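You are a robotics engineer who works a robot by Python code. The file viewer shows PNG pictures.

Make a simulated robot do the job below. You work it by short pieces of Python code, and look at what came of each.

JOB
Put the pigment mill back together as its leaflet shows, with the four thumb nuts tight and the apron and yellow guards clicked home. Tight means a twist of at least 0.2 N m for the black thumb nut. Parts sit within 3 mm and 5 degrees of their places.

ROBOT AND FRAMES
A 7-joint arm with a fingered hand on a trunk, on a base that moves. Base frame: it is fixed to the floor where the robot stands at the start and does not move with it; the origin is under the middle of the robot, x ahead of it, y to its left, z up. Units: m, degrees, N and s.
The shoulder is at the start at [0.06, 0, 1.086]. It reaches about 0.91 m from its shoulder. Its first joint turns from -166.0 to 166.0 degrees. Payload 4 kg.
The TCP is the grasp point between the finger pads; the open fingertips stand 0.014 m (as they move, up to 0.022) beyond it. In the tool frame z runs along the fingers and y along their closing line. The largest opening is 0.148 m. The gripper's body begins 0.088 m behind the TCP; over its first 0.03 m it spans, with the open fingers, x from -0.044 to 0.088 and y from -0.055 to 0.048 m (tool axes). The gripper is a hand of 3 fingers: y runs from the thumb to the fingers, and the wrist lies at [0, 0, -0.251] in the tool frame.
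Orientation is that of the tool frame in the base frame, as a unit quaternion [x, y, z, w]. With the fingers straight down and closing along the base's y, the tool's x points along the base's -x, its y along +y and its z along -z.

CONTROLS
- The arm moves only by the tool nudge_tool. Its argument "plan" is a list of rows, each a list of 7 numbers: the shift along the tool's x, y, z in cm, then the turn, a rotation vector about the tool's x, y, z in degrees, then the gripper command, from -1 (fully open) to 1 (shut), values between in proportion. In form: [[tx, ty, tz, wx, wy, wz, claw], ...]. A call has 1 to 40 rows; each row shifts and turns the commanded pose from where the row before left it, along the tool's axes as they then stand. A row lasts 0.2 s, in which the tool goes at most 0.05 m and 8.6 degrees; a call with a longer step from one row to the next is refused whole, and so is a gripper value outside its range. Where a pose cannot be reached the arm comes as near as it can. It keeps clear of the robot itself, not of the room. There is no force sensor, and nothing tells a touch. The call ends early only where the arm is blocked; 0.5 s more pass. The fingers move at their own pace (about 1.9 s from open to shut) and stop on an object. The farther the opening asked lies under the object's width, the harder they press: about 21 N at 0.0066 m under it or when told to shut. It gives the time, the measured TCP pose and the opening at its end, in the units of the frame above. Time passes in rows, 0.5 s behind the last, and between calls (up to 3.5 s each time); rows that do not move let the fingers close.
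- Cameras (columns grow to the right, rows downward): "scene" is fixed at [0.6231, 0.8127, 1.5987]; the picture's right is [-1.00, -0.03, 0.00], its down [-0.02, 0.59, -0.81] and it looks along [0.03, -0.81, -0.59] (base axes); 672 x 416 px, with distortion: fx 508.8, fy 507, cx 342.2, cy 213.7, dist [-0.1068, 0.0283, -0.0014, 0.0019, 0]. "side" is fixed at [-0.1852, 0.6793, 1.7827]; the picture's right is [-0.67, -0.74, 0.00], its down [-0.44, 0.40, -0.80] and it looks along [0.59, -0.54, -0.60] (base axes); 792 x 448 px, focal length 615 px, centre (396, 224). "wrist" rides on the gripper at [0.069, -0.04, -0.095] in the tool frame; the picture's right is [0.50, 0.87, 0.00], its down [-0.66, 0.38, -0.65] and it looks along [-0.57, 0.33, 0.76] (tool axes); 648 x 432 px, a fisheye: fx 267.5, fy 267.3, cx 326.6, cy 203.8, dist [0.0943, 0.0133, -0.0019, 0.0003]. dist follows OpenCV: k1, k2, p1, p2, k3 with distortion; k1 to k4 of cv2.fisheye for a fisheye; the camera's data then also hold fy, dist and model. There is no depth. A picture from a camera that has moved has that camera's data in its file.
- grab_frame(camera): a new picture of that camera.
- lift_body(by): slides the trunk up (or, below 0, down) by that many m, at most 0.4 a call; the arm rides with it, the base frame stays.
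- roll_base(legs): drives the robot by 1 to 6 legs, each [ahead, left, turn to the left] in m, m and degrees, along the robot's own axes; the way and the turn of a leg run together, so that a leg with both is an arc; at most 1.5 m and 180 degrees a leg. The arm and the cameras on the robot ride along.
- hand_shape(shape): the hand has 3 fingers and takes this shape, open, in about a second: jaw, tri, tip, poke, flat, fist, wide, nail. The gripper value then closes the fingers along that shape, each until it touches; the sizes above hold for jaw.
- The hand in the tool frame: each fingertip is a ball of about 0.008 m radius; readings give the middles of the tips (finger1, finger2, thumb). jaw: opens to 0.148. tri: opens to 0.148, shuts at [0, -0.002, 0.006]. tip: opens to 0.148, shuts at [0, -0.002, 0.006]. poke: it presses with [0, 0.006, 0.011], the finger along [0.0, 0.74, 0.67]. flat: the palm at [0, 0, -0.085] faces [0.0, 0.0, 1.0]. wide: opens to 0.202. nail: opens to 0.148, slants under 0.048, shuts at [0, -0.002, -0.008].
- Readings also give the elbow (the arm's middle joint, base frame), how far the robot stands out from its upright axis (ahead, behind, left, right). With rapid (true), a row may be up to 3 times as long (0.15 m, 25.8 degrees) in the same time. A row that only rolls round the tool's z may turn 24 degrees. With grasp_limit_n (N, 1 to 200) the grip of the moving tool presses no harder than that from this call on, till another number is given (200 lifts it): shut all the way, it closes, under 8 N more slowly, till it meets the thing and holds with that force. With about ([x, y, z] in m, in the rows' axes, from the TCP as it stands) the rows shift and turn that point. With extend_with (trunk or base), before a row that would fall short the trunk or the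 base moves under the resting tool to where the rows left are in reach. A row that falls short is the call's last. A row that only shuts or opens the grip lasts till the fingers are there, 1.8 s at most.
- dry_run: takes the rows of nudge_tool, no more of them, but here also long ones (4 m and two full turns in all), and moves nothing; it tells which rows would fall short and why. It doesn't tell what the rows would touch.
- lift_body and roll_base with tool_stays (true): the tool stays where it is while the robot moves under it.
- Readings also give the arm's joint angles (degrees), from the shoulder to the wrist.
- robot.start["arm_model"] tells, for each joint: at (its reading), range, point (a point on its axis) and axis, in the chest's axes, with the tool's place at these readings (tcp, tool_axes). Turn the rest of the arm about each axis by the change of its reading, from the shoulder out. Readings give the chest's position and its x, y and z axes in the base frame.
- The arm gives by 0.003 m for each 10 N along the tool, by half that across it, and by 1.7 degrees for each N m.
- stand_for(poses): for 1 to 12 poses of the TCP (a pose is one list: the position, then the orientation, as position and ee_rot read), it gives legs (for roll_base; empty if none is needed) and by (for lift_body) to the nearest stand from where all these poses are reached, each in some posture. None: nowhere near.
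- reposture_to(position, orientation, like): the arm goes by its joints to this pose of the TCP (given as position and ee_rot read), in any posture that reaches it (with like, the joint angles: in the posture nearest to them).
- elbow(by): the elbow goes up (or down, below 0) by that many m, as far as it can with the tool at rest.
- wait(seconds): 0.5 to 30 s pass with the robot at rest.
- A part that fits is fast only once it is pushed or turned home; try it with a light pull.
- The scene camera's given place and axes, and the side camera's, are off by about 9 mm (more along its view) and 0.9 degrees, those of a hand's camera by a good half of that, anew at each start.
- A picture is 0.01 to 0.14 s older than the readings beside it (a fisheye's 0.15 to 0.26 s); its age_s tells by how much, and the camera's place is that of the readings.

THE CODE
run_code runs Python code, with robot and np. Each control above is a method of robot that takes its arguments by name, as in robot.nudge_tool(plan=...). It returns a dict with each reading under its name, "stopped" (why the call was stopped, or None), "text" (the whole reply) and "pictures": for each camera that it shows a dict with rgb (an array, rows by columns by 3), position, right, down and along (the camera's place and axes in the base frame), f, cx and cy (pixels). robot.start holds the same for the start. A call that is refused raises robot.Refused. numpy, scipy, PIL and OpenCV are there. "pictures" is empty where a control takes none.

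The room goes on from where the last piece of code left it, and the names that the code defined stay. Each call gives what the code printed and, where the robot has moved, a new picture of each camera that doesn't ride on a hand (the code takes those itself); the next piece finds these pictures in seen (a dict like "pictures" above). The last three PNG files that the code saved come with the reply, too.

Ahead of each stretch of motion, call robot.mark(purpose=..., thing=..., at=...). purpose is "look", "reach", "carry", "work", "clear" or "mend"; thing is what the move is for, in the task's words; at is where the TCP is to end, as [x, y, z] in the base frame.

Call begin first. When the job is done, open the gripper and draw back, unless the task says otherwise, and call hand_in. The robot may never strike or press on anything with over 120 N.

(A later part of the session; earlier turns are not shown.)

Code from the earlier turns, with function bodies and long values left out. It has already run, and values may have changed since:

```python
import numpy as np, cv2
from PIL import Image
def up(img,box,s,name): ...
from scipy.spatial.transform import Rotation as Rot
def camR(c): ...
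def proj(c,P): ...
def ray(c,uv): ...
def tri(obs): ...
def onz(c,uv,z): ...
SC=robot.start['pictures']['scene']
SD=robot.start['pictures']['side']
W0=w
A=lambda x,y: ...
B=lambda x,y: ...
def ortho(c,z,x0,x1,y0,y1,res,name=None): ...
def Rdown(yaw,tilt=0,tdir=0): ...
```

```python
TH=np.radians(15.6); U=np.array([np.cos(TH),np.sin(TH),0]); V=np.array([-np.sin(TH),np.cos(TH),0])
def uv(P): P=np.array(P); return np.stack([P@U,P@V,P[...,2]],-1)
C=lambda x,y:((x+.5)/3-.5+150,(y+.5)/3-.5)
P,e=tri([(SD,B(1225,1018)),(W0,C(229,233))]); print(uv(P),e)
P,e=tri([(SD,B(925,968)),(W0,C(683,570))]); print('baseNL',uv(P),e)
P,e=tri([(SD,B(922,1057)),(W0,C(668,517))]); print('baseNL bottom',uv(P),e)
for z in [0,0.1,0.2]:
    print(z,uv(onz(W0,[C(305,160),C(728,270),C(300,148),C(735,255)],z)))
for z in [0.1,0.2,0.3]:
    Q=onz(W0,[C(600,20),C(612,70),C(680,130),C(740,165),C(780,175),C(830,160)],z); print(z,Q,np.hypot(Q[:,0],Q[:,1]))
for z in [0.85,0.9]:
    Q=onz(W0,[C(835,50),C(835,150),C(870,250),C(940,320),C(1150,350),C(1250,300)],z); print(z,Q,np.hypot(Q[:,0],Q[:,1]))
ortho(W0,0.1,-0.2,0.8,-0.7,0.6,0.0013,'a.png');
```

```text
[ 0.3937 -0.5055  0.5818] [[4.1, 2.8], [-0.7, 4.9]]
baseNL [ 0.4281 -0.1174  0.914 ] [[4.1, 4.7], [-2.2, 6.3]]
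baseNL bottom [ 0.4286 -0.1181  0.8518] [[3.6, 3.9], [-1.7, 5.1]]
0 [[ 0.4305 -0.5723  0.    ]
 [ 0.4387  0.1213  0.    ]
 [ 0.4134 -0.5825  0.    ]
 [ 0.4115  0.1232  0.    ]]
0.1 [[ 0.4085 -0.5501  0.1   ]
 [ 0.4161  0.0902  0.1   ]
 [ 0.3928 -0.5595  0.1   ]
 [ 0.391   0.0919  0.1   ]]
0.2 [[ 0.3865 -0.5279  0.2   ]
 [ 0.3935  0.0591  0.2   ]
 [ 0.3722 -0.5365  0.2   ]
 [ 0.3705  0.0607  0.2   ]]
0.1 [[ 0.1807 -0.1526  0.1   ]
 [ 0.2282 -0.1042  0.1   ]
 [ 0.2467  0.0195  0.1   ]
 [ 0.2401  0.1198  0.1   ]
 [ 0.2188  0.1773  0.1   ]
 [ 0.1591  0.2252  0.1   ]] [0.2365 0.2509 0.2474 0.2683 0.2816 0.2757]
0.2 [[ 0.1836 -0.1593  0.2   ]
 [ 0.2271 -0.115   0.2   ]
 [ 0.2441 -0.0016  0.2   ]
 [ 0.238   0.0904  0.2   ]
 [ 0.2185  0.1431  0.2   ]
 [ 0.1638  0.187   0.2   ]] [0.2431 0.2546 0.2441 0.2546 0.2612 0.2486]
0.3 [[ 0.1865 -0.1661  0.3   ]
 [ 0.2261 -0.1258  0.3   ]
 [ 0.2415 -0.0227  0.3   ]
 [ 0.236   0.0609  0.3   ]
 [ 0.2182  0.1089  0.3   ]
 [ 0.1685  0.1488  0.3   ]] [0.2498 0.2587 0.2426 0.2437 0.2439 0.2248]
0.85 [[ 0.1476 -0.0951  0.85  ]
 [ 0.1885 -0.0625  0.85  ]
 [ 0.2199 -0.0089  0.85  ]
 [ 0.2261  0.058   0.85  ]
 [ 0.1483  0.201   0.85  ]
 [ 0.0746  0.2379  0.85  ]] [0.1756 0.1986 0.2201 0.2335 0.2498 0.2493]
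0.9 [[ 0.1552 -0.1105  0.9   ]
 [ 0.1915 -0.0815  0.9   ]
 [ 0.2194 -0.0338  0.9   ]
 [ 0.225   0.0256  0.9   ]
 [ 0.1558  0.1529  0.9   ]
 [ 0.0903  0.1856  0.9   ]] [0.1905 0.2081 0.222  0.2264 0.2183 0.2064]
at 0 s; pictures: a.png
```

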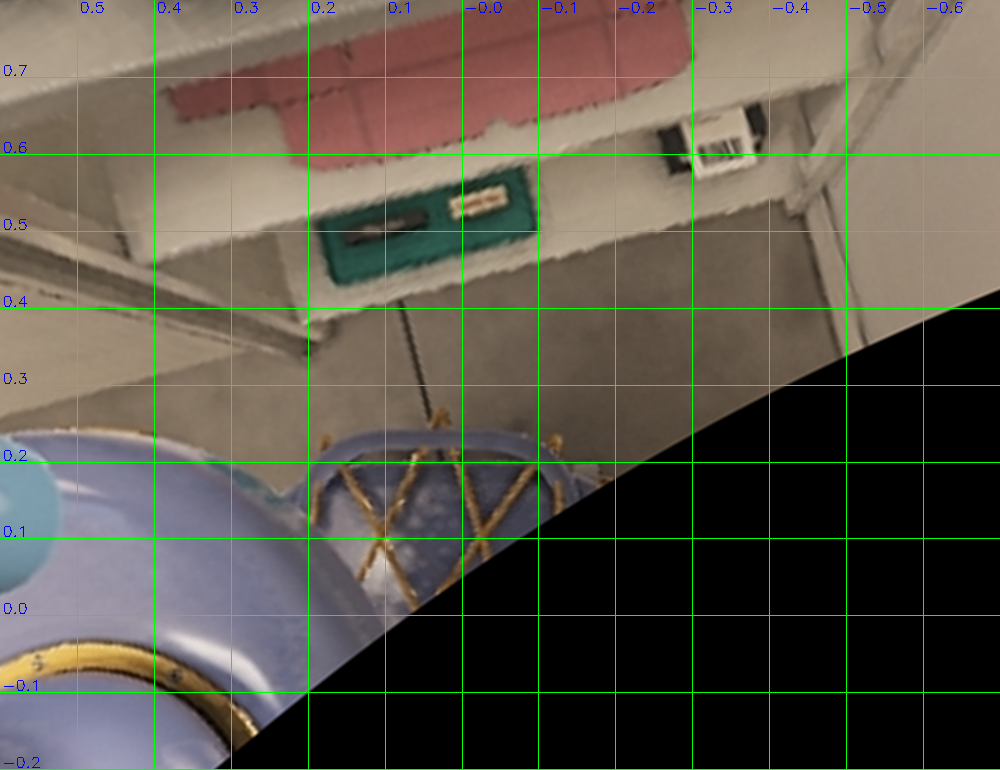

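```python
import pickle
S={'grip':-1.0}
def upd(r):
    S['r']=r; S['p']=np.array(r['position'],float); S['R']=Rot.from_quat(r['ee_rot']); return r
def sync():
    S['cp']=S['p'].copy(); S['cR']=S['R']
def brief(r=None):
    r=r or S['r']
    e=S['p']-S['cp']; er=(S['R']*S['cR'].inv()).as_rotvec(degrees=True)
    print('t',r['t'],'stop',r['stopped'],'p',S['p'],'err mm',np.round(e*1000,1),'deg',np.round(er,2),'w',r['width'],'q',r['joint angles'],'trunk',r['trunk travel left (down, up)'])
upd(robot.start); sync()
AM=robot.start['arm_model']
def fk(q,chest=None):
    T=np.eye(4); pts=[]; axs=[]
    for i in range(7):
        a=np.array(AM['axis'][i]); a=a/np.linalg.norm(a); p=np.array(AM['point'][i])
        pts.append(T[:3,:3]@p+T[:3,3]); axs.append(T[:3,:3]@a)
        R=Rot.from_rotvec(a*np.radians(q[i]-AM['at'][i])).as_matrix()
        Ti=np.eye(4); Ti[:3,:3]=R; Ti[:3,3]=p-R@p; T=T@Ti
    p=T[:3,:3]@np.array(AM['tcp'])+T[:3,3]; R=T[:3,:3]@np.array(AM['tool_axes']).T
    if chest is not None:
        cp,cR=chest; p=cR@p+cp; R=cR@R; pts=[cR@x+cp for x in pts]
    return p,R,np.array(pts)
def chest(): return np.array(S['r']['chest position']),np.array(S['r']['chest axes']).T
robot.mark(purpose='reach',thing='stand in front of the pigment mill',at=[0.49,-0.26,1.205])
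tgt=0.118*U-0.19*V; d=(tgt-np.array([0,0,0]))[:2]; h=TH/2
al=np.array([[np.cos(h),np.sin(h)],[-np.sin(h),np.cos(h)]])@d/(np.sin(h)/h)
print(tgt,al)
r=upd(robot.roll_base(legs=[[float(al[0]),float(al[1]),15.6]])); sync(); print(r['text'])
print(uv(np.array(r['chest position'])))
VIEWS={}
def snap(name,show=True):
    r=robot.grab_frame(camera='wrist'); c=r['pictures']['wrist']; c['tp']=S['p'].copy(); c['tR']=S['R']; c['cp']=S['cp'].copy(); c['cR']=S['cR']; c['tips']=S['r']['fingertips']; c['q']=S['r']['joint angles']; VIEWS[name]=c
    if show: Image.fromarray(cv2.resize(c['rgb'],None,fx=2,fy=2,interpolation=cv2.INTER_CUBIC)).save(name+'.png')
    return c
W0.update(tp=np.array(robot.start['position']),tR=Rot.from_quat(robot.start['ee_rot']),tips=robot.start['fingertips']); VIEWS['w0']=W0
c=snap('w1'); print({k:v for k,v in c.items() if k!='rgb'})
```

```text
[ 0.1647 -0.1513  0.    ] [ 0.1431 -0.1728]
t: 1.9
position: [0.4918, -0.2634, 1.2061]
ee_rot: [-0.136, 0.991, 0.0, 0.001]
width: 0.1478
shape: jaw
fingertips: [[0.0712, 0.0408, 0.0059], [-0.0719, 0.0413, 0.0063], [0.0002, -0.0815, 0.0057]]
joint angles: [4.2, -12.8, -29.4, 101.4, -6.3, 89.7, -122.9]
elbow: [0.1828, -0.1642, 1.4182]
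trunk travel left (down, up): [-0.521, 0.069]
robot x, y, heading: [0.1644, -0.157, 15.9]
stands out: [0.368, 0.32, 0.32, 0.317]
chest position: [0.1637, -0.1534, 1.0862]
chest axes: [[0.9627, 0.2705, -0.0002], [-0.2705, 0.9627, 0.0002], [0.0003, -0.0002, 1.0]]
[ 0.1164 -0.1918  1.0862]
{'position': array([ 0.4359, -0.3206,  1.3003]), 'right': array([-0.7152,  0.6989, -0.0006]), 'down': array([0.5291, 0.5419, 0.6529]), 'along': array([ 0.4567,  0.4667, -0.7574]), 'f': 267.5, 'cx': 326.6, 'cy': 203.8, 'fy': 267.3, 'dist': array([ 0.0943,  0.0133, -0.0019,  0.0003]), 'model': 'fisheye', 'age_s': 0.179, 'tp': array([ 0.4918, -0.2634,  1.2061]), 'tR': Rotation.from_matrix(array([[-0.963 , -0.2694,  0.002 ],
                            [-0.2694,  0.963 ,  0.0003],
                            [-0.002 , -0.0003, -1.    ]])), 'cp': array([ 0.4918, -0.2634,  1.2061]), 'cR': Rotation.from_matrix(array([[-0.963 , -0.2694,  0.002 ],
                            [-0.2694,  0.963 ,  0.0003],
                            [-0.002 , -0.0003, -1.    ]])), 'tips': [[0.0712, 0.0408, 0.0059], [-0.0719, 0.0413, 0.0063], [0.0002, -0.0815, 0.0057]], 'q': [4.2, -12.8, -29.4, 101.4, -6.3, 89.7, -122.9]}
at 2 s; pictures: scene, side, w1.png
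```

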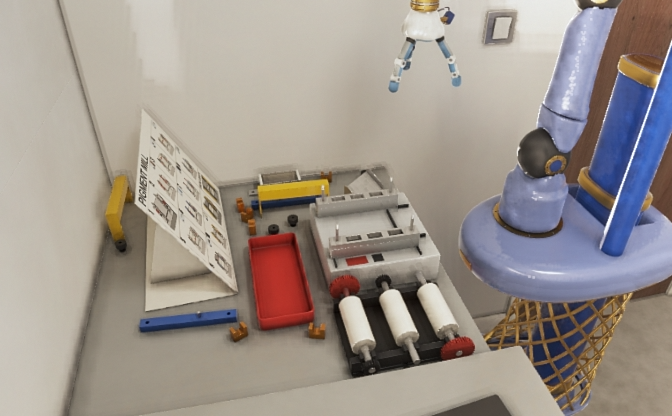

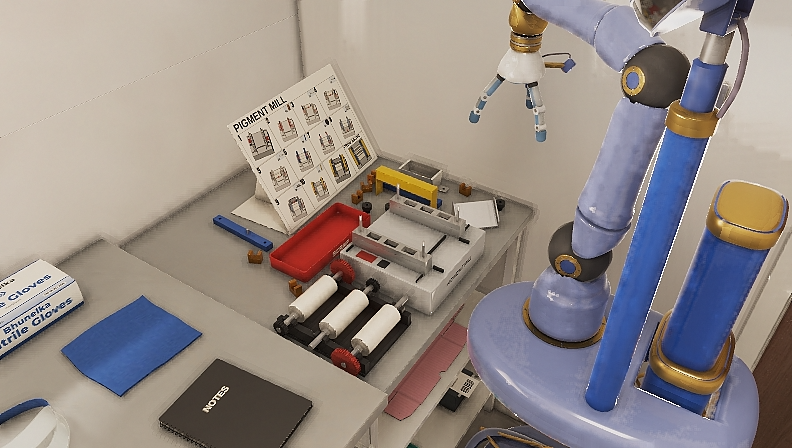

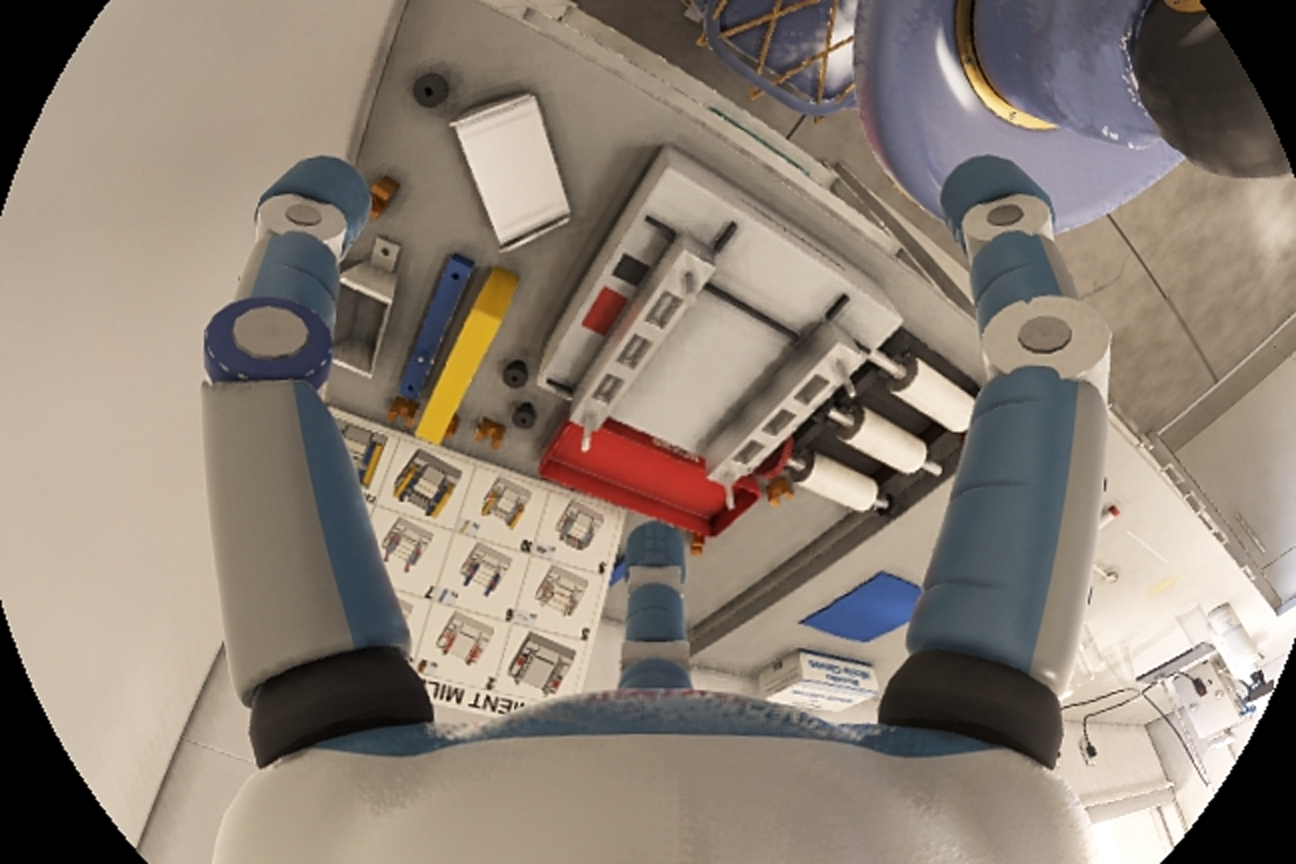

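```python
from scipy.spatial.transform import Slerp
from scipy.interpolate import PchipInterpolator
def W(u,v,z): return u*U+v*V+np.array([0,0,z])
def rows_from(poses,p0=None,R0=None):
    p=S['cp'] if p0 is None else p0; R=S['cR'] if R0 is None else R0; rows=[]
    for (p1,R1,g) in poses:
        d=R.inv().apply(p1-p)*100; w=(R.inv()*R1).as_rotvec(degrees=True)
        rows.append([float(x) for x in d]+[float(x) for x in w]+[float(np.clip(g,-1,1))]); p,R=p1,R1
    return rows
def path(wps,step=0.04,ang=7.5,ease=True,start=None,blend=0.03,roll=None):
    """wps: list of (p,R,grip); corners rounded; returns poses"""
    st=start or (S['cp'],S['cR'],S['grip'])
    L=[st]+[(np.array(p,float),R,g) for p,R,g in wps]
    P=[];Q=[];G=[]
    for (p0,R0,g0),(p1,R1,g1) in zip(L[:-1],L[1:]):
        n=max(2,int(max(np.linalg.norm(p1-p0)/0.001,np.degrees((R0.inv()*R1).magnitude())/0.3)))
        t=np.arange(n)/n
        P.append(p0+np.outer(t,p1-p0)); Q.append(Slerp([0,1],Rot.concatenate([R0,R1]))(t).as_quat()); G.append(g0+t*(g1-g0))
    P.append(L[-1][0][None]);Q.append(L[-1][1].as_quat()[None]);G.append([L[-1][2]])
    P=np.vstack(P);Q=np.vstack(Q);G=np.concatenate(G)
    for i in range(1,len(Q)):
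        if Q[i]@Q[i-1]<0: Q[i]=-Q[i]
    if blend>0 and len(L)>2:
        k=int(blend/0.001/2); P2=P.copy();Q2=Q.copy()
        for i in range(len(P)):
            m=min(k,i,len(P)-1-i); P2[i]=P[i-m:i+m+1].mean(0); Q2[i]=Q[i-m:i+m+1].mean(0)
        P,Q=P2,Q2
    RR=Rot.from_quat(Q)
    ds=np.maximum(np.linalg.norm(np.diff(P,axis=0),axis=1)/step,np.degrees((RR[:-1].inv()*RR[1:]).magnitude())/ang)+1e-9
    s=np.r_[0,np.cumsum(ds)]; T=s[-1]
    if ease and T>1.0:
        n=int(np.ceil(T+1)); w=np.ones(n); w[0]=0.5; w[-1]=0.5
    else:
        n=max(1,int(np.ceil(T-1e-6))); w=np.ones(n)
    ss=np.cumsum(w)/w.sum()*T
    out=[]
    for x in ss:
        fi=np.interp(x,s,np.arange(len(s))); i=min(int(fi),len(s)-2); f=fi-i
        out.append((P[i]*(1-f)+P[i+1]*f,Rot.from_quat(Q[i]*(1-f)+Q[i+1]*f),G[i]*(1-f)+G[i+1]*f))
    out[-1]=L[-1]
    return out
def run(poses,quiet=False,**kw):
    for i in range(0,len(poses),40):
        ch=poses[i:i+40]
        r=upd(robot.nudge_tool(plan=rows_from(ch),**kw))
        S['cp'],S['cR'],S['grip']=ch[-1][0].copy(),ch[-1][1],ch[-1][2]
        if r['stopped']:
            print('STOPPED',r['text']); brief(); sync(); return False
    if not quiet: brief()
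    return True
def dry(poses):
    idx=list(range(len(poses))) if len(poses)<=40 else sorted(set(np.linspace(0,len(poses)-1,40).round().astype(int)))
    t=robot.dry_run(plan=rows_from([poses[i] for i in idx]))['text']; print('dry:',t); return t
CAMT=np.array([0.069,-0.04,-0.095])
Lc=np.array([0.997,-0.093,0.985]); Ln=np.array([-0.823,-0.268,0.5]); Lr=np.array([0.31,-0.951,0]); Lu=np.cross(Ln,Lr)
print(Lu)
Rl=Rdown(-12,30,18)
pR=Lc+0.097*Lr+0.215*Ln-Rl.apply(CAMT)-0.01*Lu; pL=Lc-0.1*Lr+0.215*Ln-Rl.apply(CAMT)-0.01*Lu
print(uv(pR),uv(pL))
mid=(W(0.68,-0.43,1.08),Rdown(-5,5,18),-1)
ps=path([mid]); dry(ps+path([(pR,Rl,-1),(pL,Rl,-1)],start=mid))
robot.mark(purpose='look',thing='leaflet',at=list(pR))
run(ps); snap('w2')
run(path([(pR,Rl,-1)])); snap('w3');
```

```text
[0.4755 0.155  0.8658]
[ 0.865  -0.4577  1.0414] [ 0.8565 -0.2609  1.0414]
dry: every row is in reach
fingertips at the last pose, as now bent (base frame): [[0.841, 0.038, 1.015], [0.964, 0.003, 1.076], [0.885, -0.097, 1.015]]
t 4.1 stop None p [ 0.7691 -0.2297  1.0794] err mm [-1.5  1.6 -0.6] deg [-0.13  0.33  0.06] w 0.1478 q [10.6, 35.0, -27.3, 67.2, 18.5, 77.7, -105.8] trunk [-0.521, 0.069]
t 5.8 stop None p [ 0.954  -0.2089  1.0407] err mm [-2.2 -0.6 -0.7] deg [-0.08  0.42 -0.1 ] w 0.1478 q [18.6, 56.8, -21.8, 38.7, 36.4, 62.7, -99.2] trunk [-0.521, 0.069]
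at 6 s; pictures: scene, side, w2.png, w3.png
```

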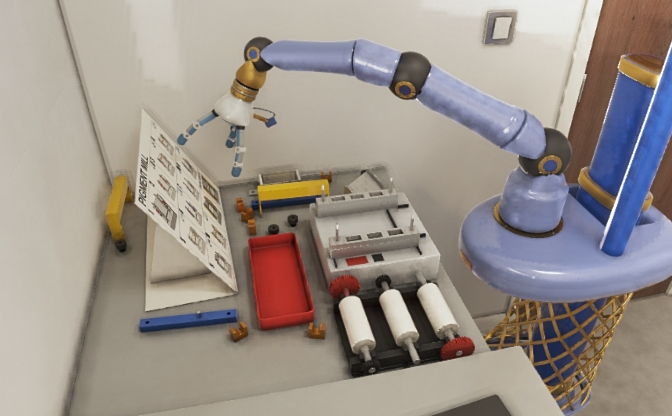

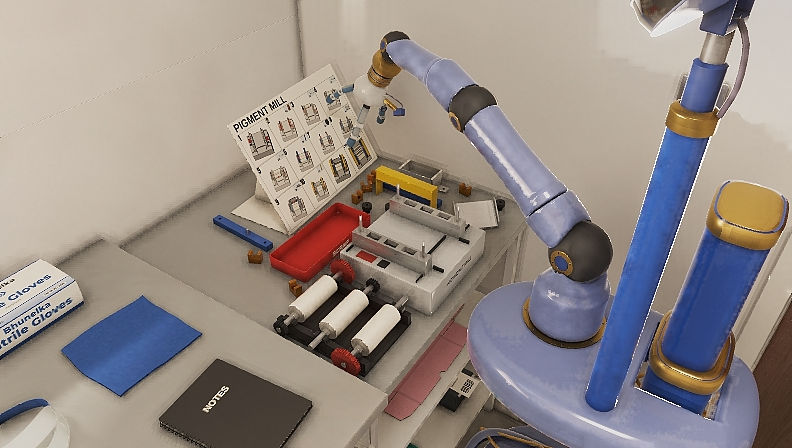

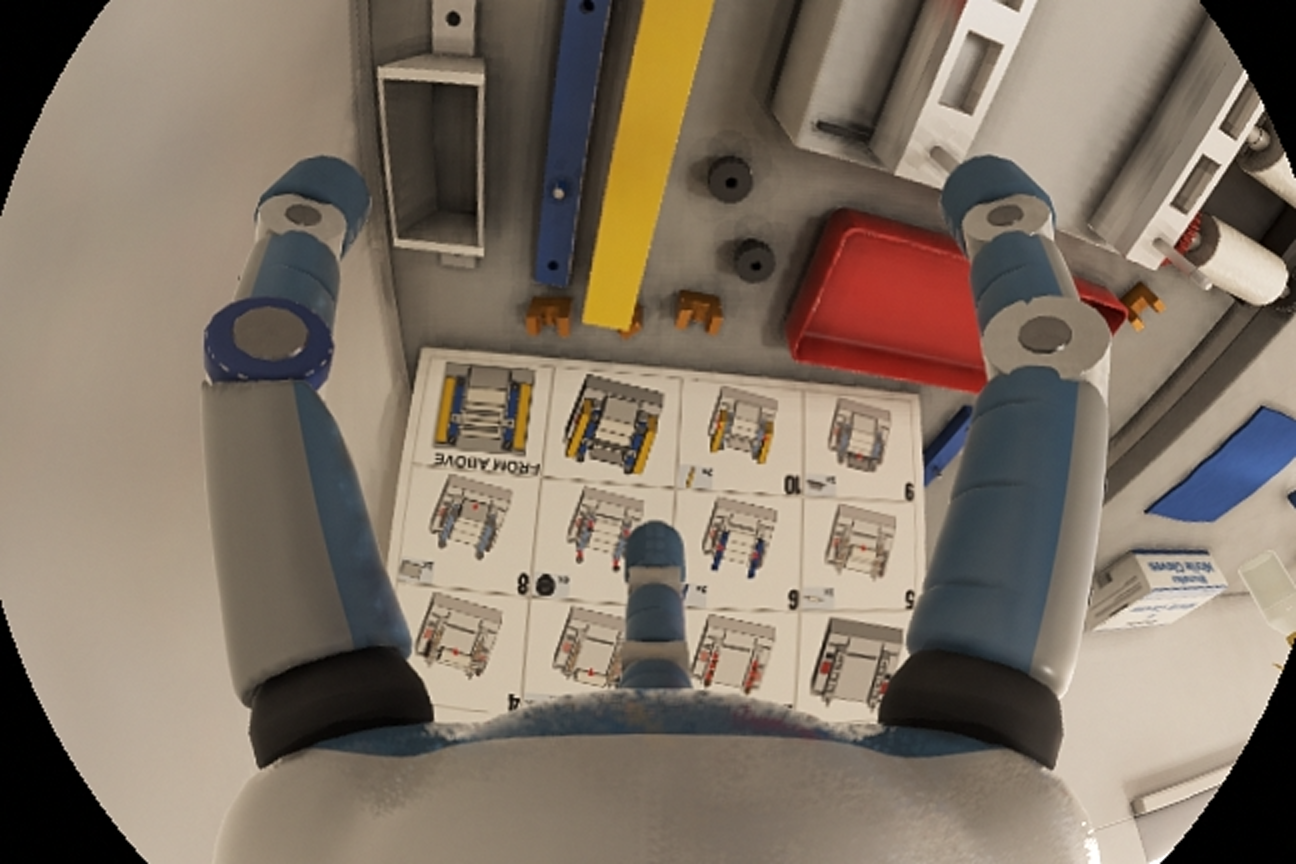

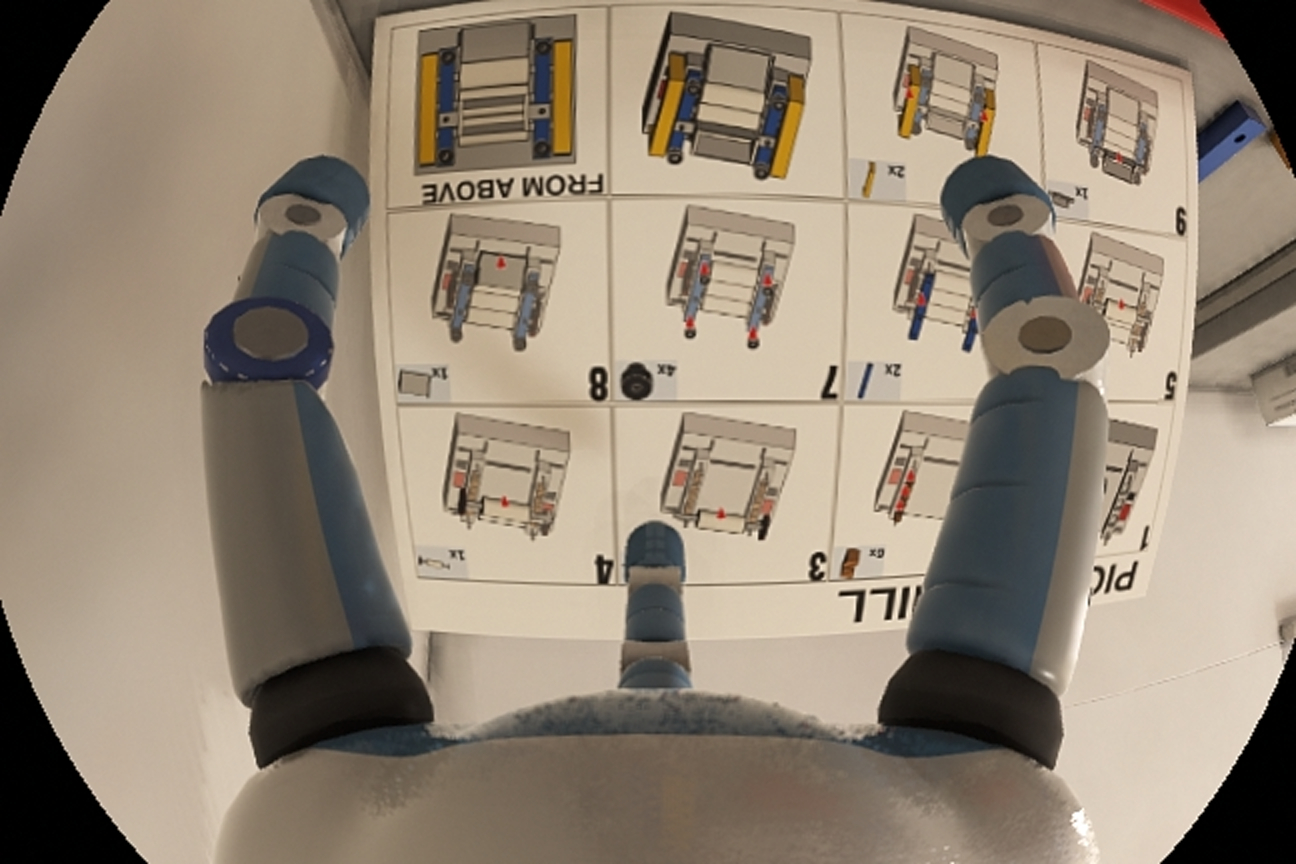

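```python
robot.mark(purpose='look',thing='leaflet',at=list(pL))
run(path([(pL,Rl,-1)])); snap('w4',False)
def plane(c,o,ex,ey,w,h,res):
    xs=np.arange(0,w,res); ys=np.arange(0,h,res); X,Y=np.meshgrid(xs,ys)
    P=o+X.reshape(-1,1)*ex+Y.reshape(-1,1)*ey
    q=proj(c,P).astype(np.float32)
    return cv2.remap(c['rgb'],q[:,0].reshape(X.shape),q[:,1].reshape(X.shape),cv2.INTER_LANCZOS4)
Image.fromarray(plane(VIEWS['w3'],Lc-0.02*Lr+0.12*Lu,Lr,-Lu,0.24,0.28,0.0002)).save('a.png')
Image.fromarray(plane(VIEWS['w4'],Lc-0.22*Lr+0.12*Lu,Lr,-Lu,0.24,0.28,0.0002)).save('b.png')
```

```text
t 7.5 stop None p [ 0.8936 -0.0203  1.039 ] err mm [-1.5  0.6 -2.4] deg [-0.1   0.2  -0.13] w 0.1478 q [-6.9, 41.1, -25.3, 69.4, 30.7, 45.6, -87.2] trunk [-0.521, 0.069]
at 7 s; pictures: scene, side, a.png, b.png
```

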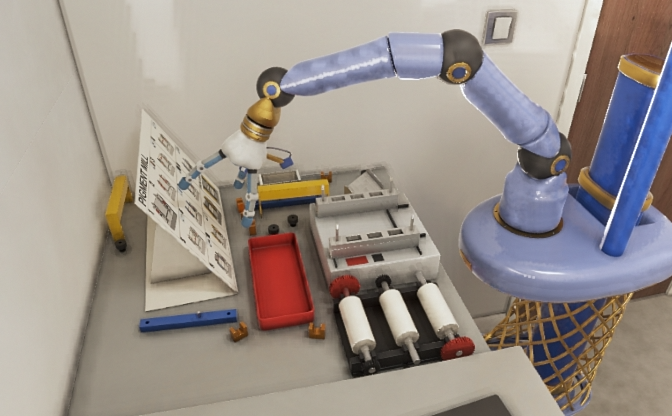

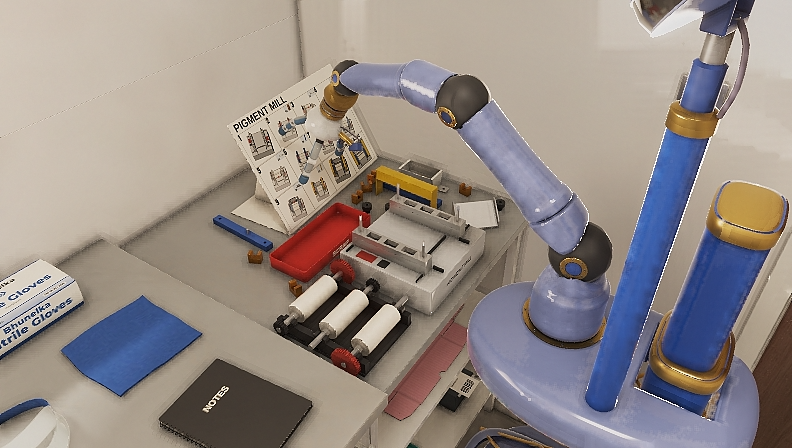

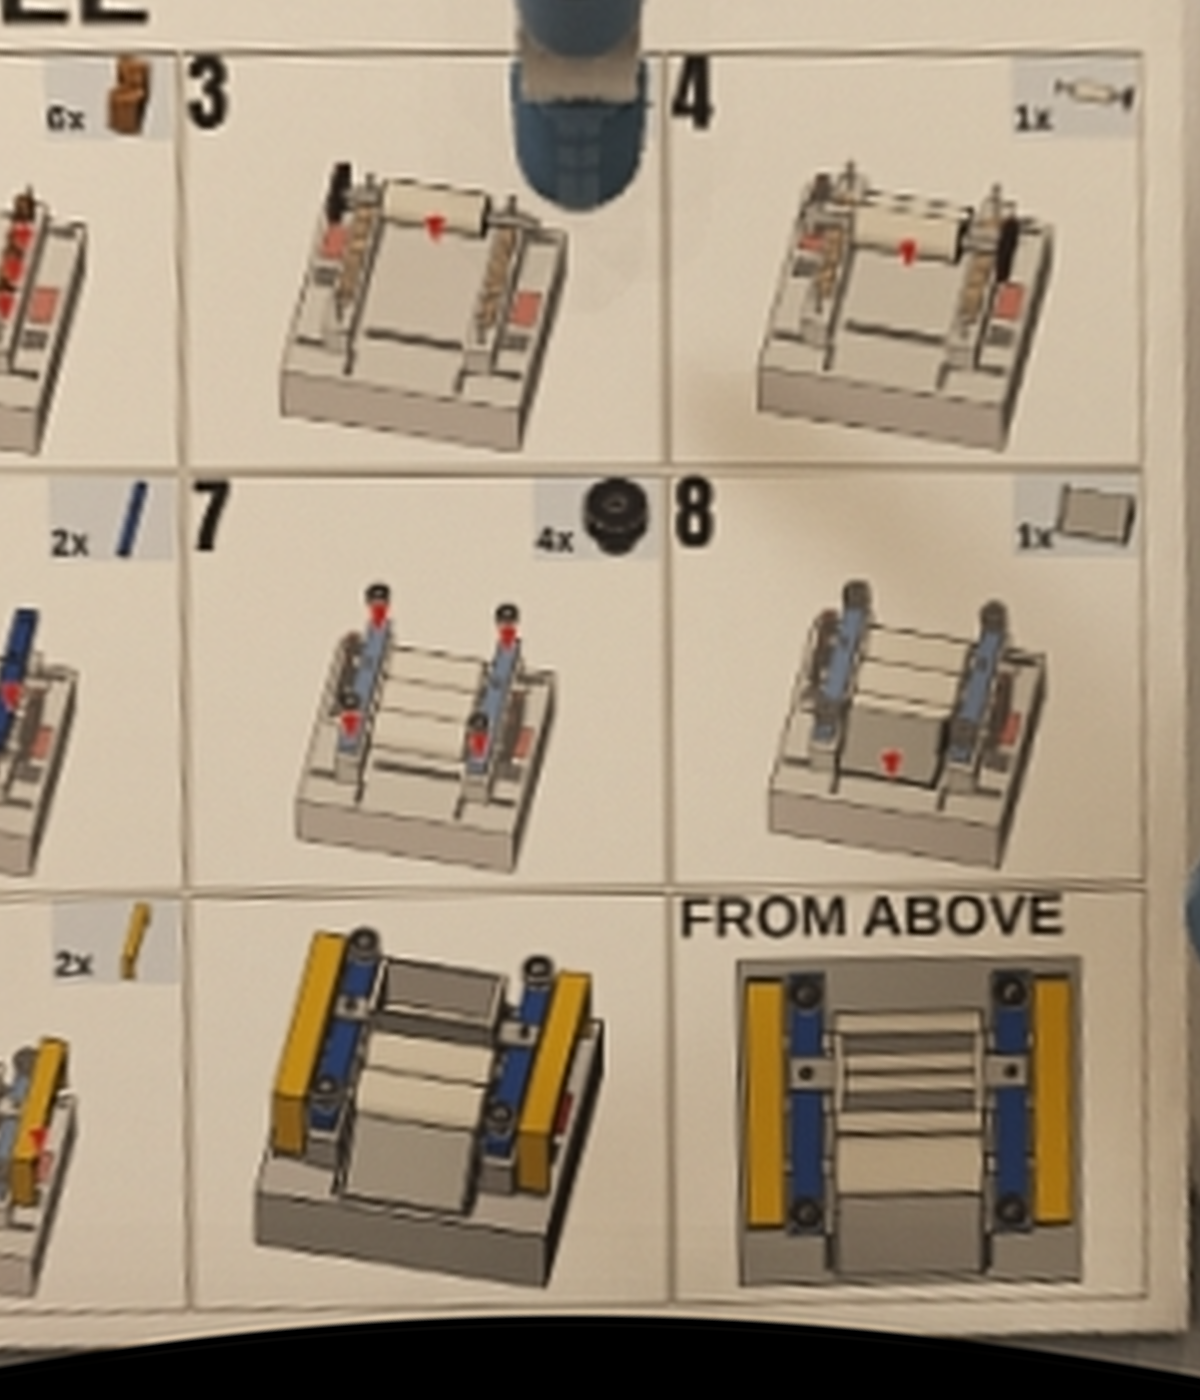

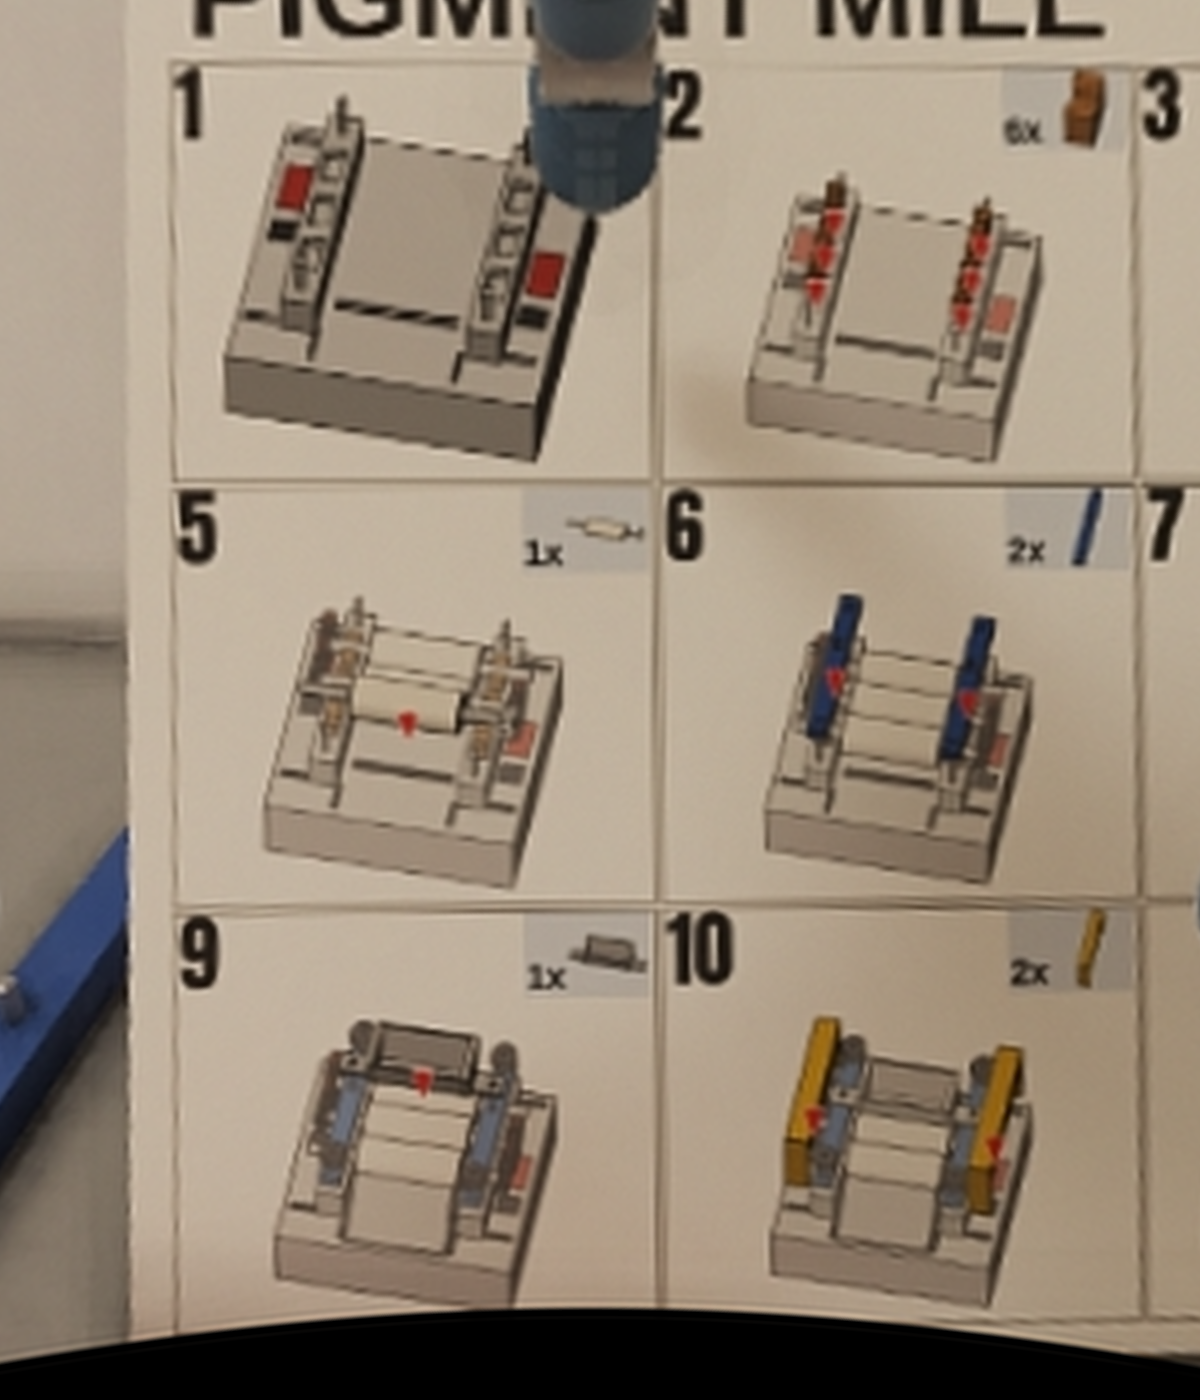

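```python
def crop(c,box,s,marks=None,gamma=1.0,lines=None,tick=10):
    img=c['rgb'] if isinstance(c,dict) else c
    x0,y0,x1,y1=[int(round(b)) for b in box]
    M=np.array([[s,0,(-x0+0.5)*s-0.5],[0,s,(-y0+0.5)*s-0.5]],float)
    im=cv2.warpAffine(img,M,(int((x1-x0)*s),int((y1-y0)*s)),flags=cv2.INTER_CUBIC)
    if gamma!=1: im=(255*(im/255.)**gamma).astype(np.uint8)
    f=lambda q:(int(round(((q[0]-x0+.5)*s-.5)*16)),int(round(((q[1]-y0+.5)*s-.5)*16)))
    for x in range(int(np.ceil(x0/tick)*tick),x1,tick):
        X=int((x-x0+.5)*s); cv2.line(im,(X,0),(X,6),(0,255,0),1)
        if (x//tick)%(1 if s*tick>=45 else 2)==0: cv2.putText(im,str(x),(X-12,17),0,0.38,(0,255,0),1)
    for y in range(int(np.ceil(y0/tick)*tick),y1,tick):
        Y=int((y-y0+.5)*s); cv2.line(im,(0,Y),(6,Y),(0,255,0),1)
        if (y//tick)%(1 if s*tick>=25 else 2)==0: cv2.putText(im,str(y),(7,Y+4),0,0.38,(0,255,0),1)
    if lines is not None:
        for L in lines:
            cv2.polylines(im,[np.array([f(q) for q in L],np.int32)],False,(0,255,255),1,cv2.LINE_AA,4)
    if marks is not None:
        for q in marks: cv2.circle(im,f(q),32,(255,0,255),-1,cv2.LINE_AA,4)
    return im
def save(im,name='a.png'):
    if isinstance(im,list):
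        h=max(i.shape[0] for i in im); im=np.hstack([np.pad(i,((0,h-i.shape[0]),(0,4),(0,0))) for i in im])
    Image.fromarray(im).save(name)
# camera in the tool frame as given
for k,c in VIEWS.items():
    print(k,c['tR'].inv().apply(c['position']-c['tp']),Rot.from_matrix(c['tR'].inv().as_matrix()@camR(c).T).as_rotvec(degrees=True))
c=VIEWS['w3']; tp=c['tp']+c['tR'].apply(np.array(c['tips'])); q=proj(c,tp); print(q)
save([crop(c,(120,65,200,145),6,q),crop(c,(458,65,538,145),6,q),crop(c,(288,245,368,325),6,q)],'a.png')
save(crop(VIEWS['w4'],(0,0,648,432),2.2,tick=20),'b.png')
save(crop(VIEWS['w2'],(180,0,420,190),6),'c.png')
```

```text
w0 [ 0.0685 -0.0399 -0.0958] [-36.9248 -21.5033  57.3268]
w1 [ 0.0691 -0.0401 -0.0943] [-36.8509 -21.2198  57.3496]
w2 [ 0.0692 -0.0412 -0.0932] [-36.9487 -21.2889  57.4681]
w3 [ 0.0708 -0.0397 -0.0947] [-37.042  -21.3865  57.2904]
w4 [ 0.069  -0.0401 -0.0953] [-36.8867 -21.348   57.3132]
[[489.4023 120.6932]
 [324.7519 286.0136]
 [160.6554 121.6559]]
at 7 s; pictures: a.png, b.png, c.png
```

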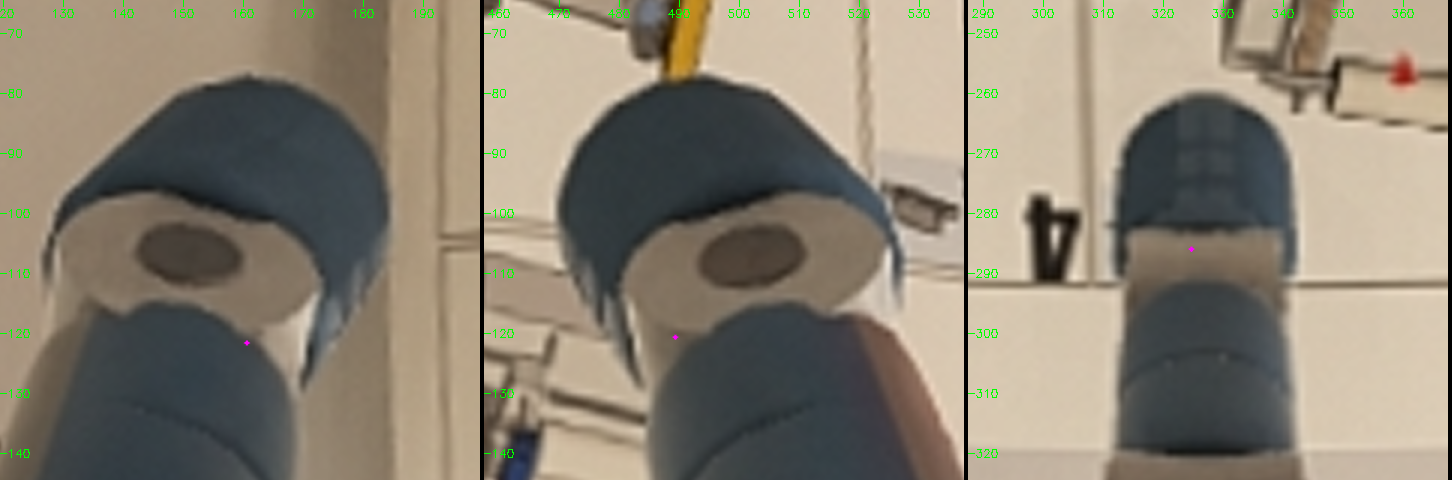

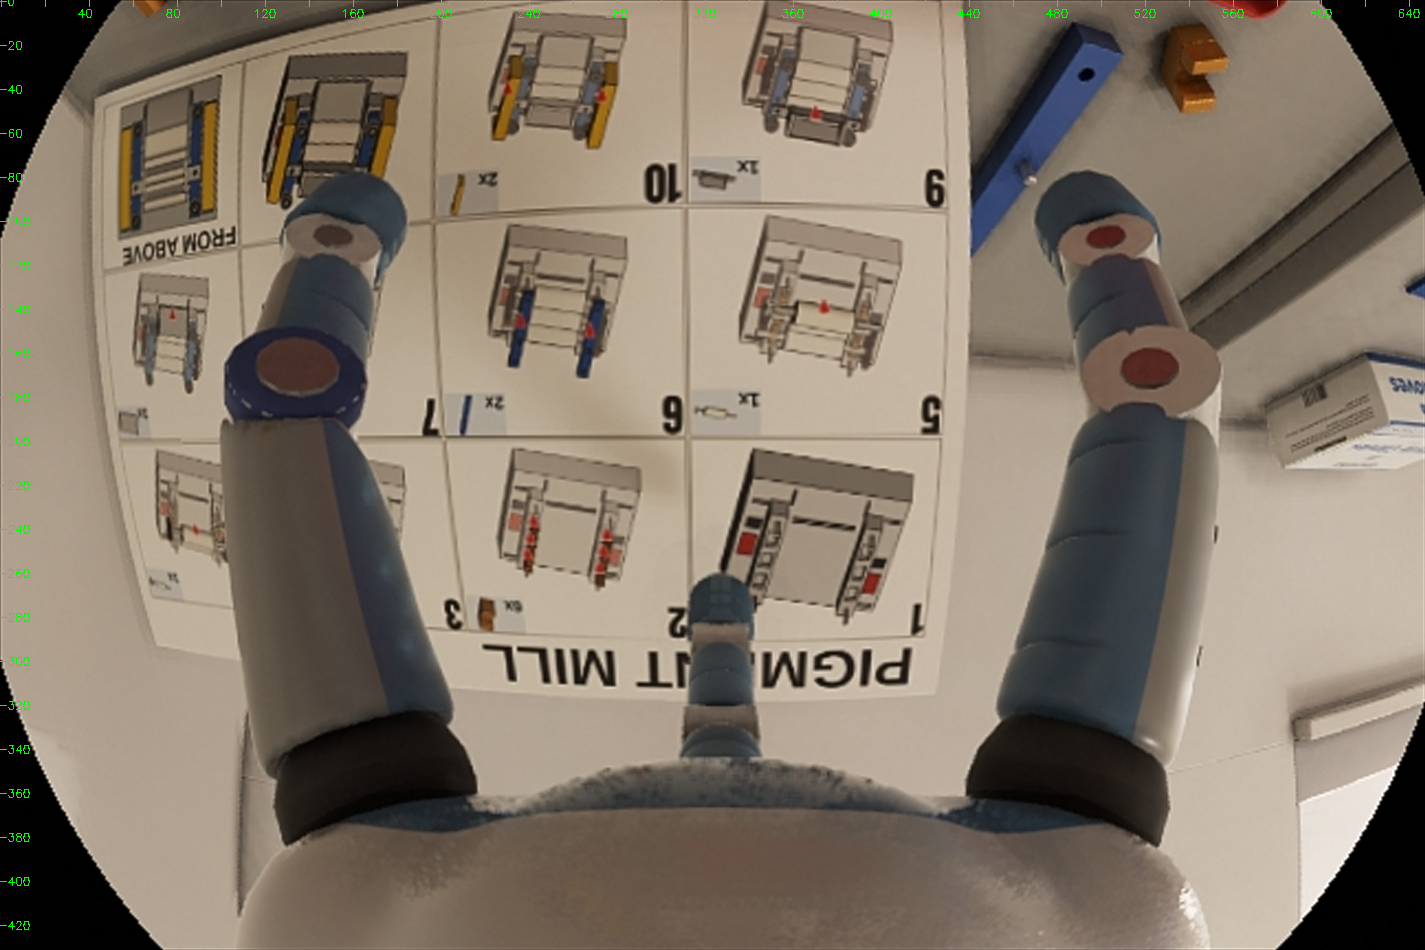

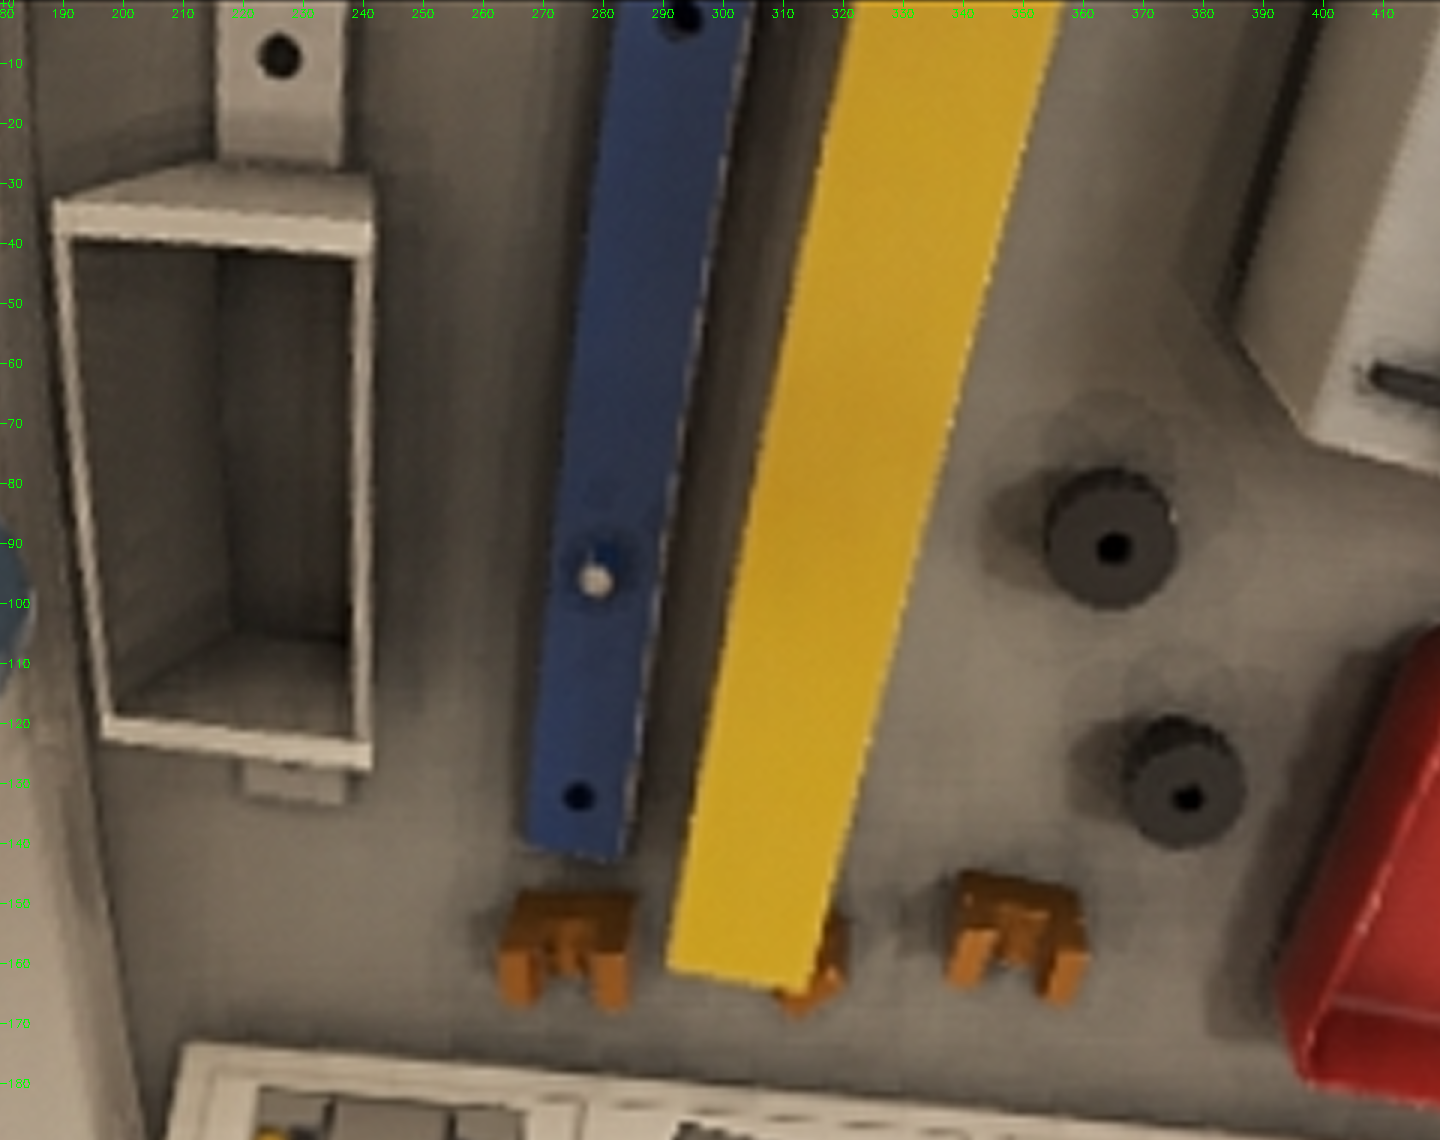

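```python
# nominal mount
MR0=Rot.from_matrix(np.array([c['tR'].inv().as_matrix()@camR(c).T for c in VIEWS.values()])).mean()
MT0=np.array([0.0693,-0.04,-0.095])
def toolpose(c):
    R2=Rot.from_matrix(camR(c).T)*MR0.inv() if 'raw' not in c else c['raw'][1]*MR0.inv()
    pos=c['position'] if 'raw' not in c else c['raw'][0]
    R=Rot.concatenate([R2,c['tR']]).mean()
    return 0.5*(pos-R.apply(MT0)+c['tp']),R
def setcam(c,p,R):
    if 'raw' not in c: c['raw']=(np.array(c['position']),Rot.from_matrix(camR(c).T))
    M=R.as_matrix(); c['position']=np.array(p); c['right'],c['down'],c['along']=M[:,0],M[:,1],M[:,2]
HE={'t':MT0.copy(),'R':MR0}
def applyHE(c):
    p,R=toolpose(c); d=c.get('d',np.zeros(6))
    p=p+d[:3]; R=Rot.from_rotvec(d[3:])*R; c['P'],c['Rt']=p,R
    setcam(c,p+R.apply(HE['t']),R*HE['R'])
for c in VIEWS.values(): applyHE(c)
FIX={'SC':SC,'SD':SD}
for c in FIX.values(): setcam(c,c['position'],Rot.from_matrix(camR(c).T))
def getc(k): return FIX[k] if k in FIX else VIEWS[k]
# finger mask for the open hand
mask=np.ones((432,648),np.uint8)
for poly in [[(160,72),(190,90),(186,120),(170,150),(172,190),(210,320),(220,360),(100,400),(120,340),(96,200),(96,160),(122,100)],
             [(492,72),(464,90),(470,120),(484,150),(482,190),(446,320),(435,360),(550,400),(535,340),(560,200),(560,160),(532,100)],
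             [(308,256),(346,256),(350,350),(305,350)],[(100,432),(120,370),(220,355),(327,338),(435,355),(535,370),(555,432)]]:
    cv2.fillPoly(mask,[np.array(poly)],0)
yy,xx=np.mgrid[:432,:648]; mask[np.hypot(xx-326.6,yy-203.8)>325]=0
def gray(c):
    if 'g' not in c: c['g']=cv2.cvtColor(c['rgb'],cv2.COLOR_RGB2GRAY).astype(np.float32)
    return c['g']
def patch(c,P,ex,ey,half,res,fmask=True):
    t=np.arange(-half,half+1e-9,res); X,Y=np.meshgrid(t,t)
    q=proj(c,P+X.reshape(-1,1)*ex+Y.reshape(-1,1)*ey).astype(np.float32)
    H,Wd=c['rgb'].shape[:2]
    ok=(q[:,0]>1)&(q[:,0]<Wd-2)&(q[:,1]>1)&(q[:,1]<H-2)
    if c.get('model')=='fisheye' and fmask:
        ok&=mask[np.clip(q[:,1].astype(int),0,H-1),np.clip(q[:,0].astype(int),0,Wd-1)]>0
    return cv2.remap(gray(c),q[:,0].reshape(X.shape),q[:,1].reshape(X.shape),cv2.INTER_CUBIC),ok.reshape(X.shape)
def pixsize(c,P,ex,ey):
    q=proj(c,[P,P+ex*0.001,P+ey*0.001]); return 0.001/np.linalg.svd(np.array([q[1]-q[0],q[2]-q[0]]))[1].min()
def match(ref,c,Pr,Pc,ex,ey,half=0.015,search=0.012,res=0.0005):
    a,oka=patch(ref,Pr,ex,ey,half,res); b,okb=patch(c,Pc,ex,ey,half+search,res)
    if not oka.all(): return None
    sa,sb=pixsize(ref,Pr,ex,ey),pixsize(c,Pc,ex,ey); s=max(sa,sb)*0.7
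    a=cv2.GaussianBlur(a,(0,0),max(0.3,np.sqrt(max(s*s-(0.5*sa)**2,0))/res)); b=cv2.GaussianBlur(b,(0,0),max(0.3,np.sqrt(max(s*s-(0.5*sb)**2,0))/res))
    m=cv2.matchTemplate(b,a,cv2.TM_CCOEFF_NORMED); i,j=np.unravel_index(m.argmax(),m.shape)
    if i in(0,m.shape[0]-1) or j in (0,m.shape[1]-1): return None
    if not okb[i:i+a.shape[0],j:j+a.shape[1]].all(): return None
    dx=0.5*(m[i,j-1]-m[i,j+1])/(m[i,j-1]-2*m[i,j]+m[i,j+1]); dy=0.5*(m[i-1,j]-m[i+1,j])/(m[i-1,j]-2*m[i,j]+m[i+1,j])
    o=(np.array([j+dx,i+dy])-(m.shape[0]-1)/2)*res
    return proj(c,Pc+o[0]*ex+o[1]*ey)[0],m[i,j]
LM={}
def leaflet_matches(search,thr=0.8):
    for k in [k for k in LM if k.startswith('L_')]: del LM[k]
    for i,a in enumerate([-0.19,-0.155,-0.1,-0.055,0,0.045,0.1,0.145,0.19]):
        for j,b in enumerate([0.1,0.06,0.02,-0.025,-0.065,-0.11]):
            P=Lc+a*Lr+b*Lu; rk='w4' if a<0 else 'w3'; obs={rk:proj(VIEWS[rk],P)[0]}
            for k in ['w0','w1','w2','w3','w4','SD','SC']:
                if k==rk: continue
                m=match(VIEWS[rk],getc(k),P,P,Lr,-Lu,0.02,search)
                if m and m[1]>thr: obs[k]=m[0]
            if len(obs)>=3: LM['L_%d_%d'%(i,j)]={'P':P,'obs':obs,'s':0.3}
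leaflet_matches(0.025)
from collections import Counter
print(len(LM),Counter(k for l in LM.values() for k in l['obs']))
save(crop(VIEWS['w1'],(160,20,480,290),4.5),'a.png')
save(crop(VIEWS['w0'],(160,120,480,290),4.5),'b.png')
save(crop(VIEWS['w2'],(380,0,648,180),5),'c.png')
```

```text
48 Counter({'SD': 44, 'w4': 36, 'w3': 35, 'SC': 29, 'w2': 27, 'w1': 23, 'w0': 18})
at 7 s; pictures: a.png, b.png, c.png
```

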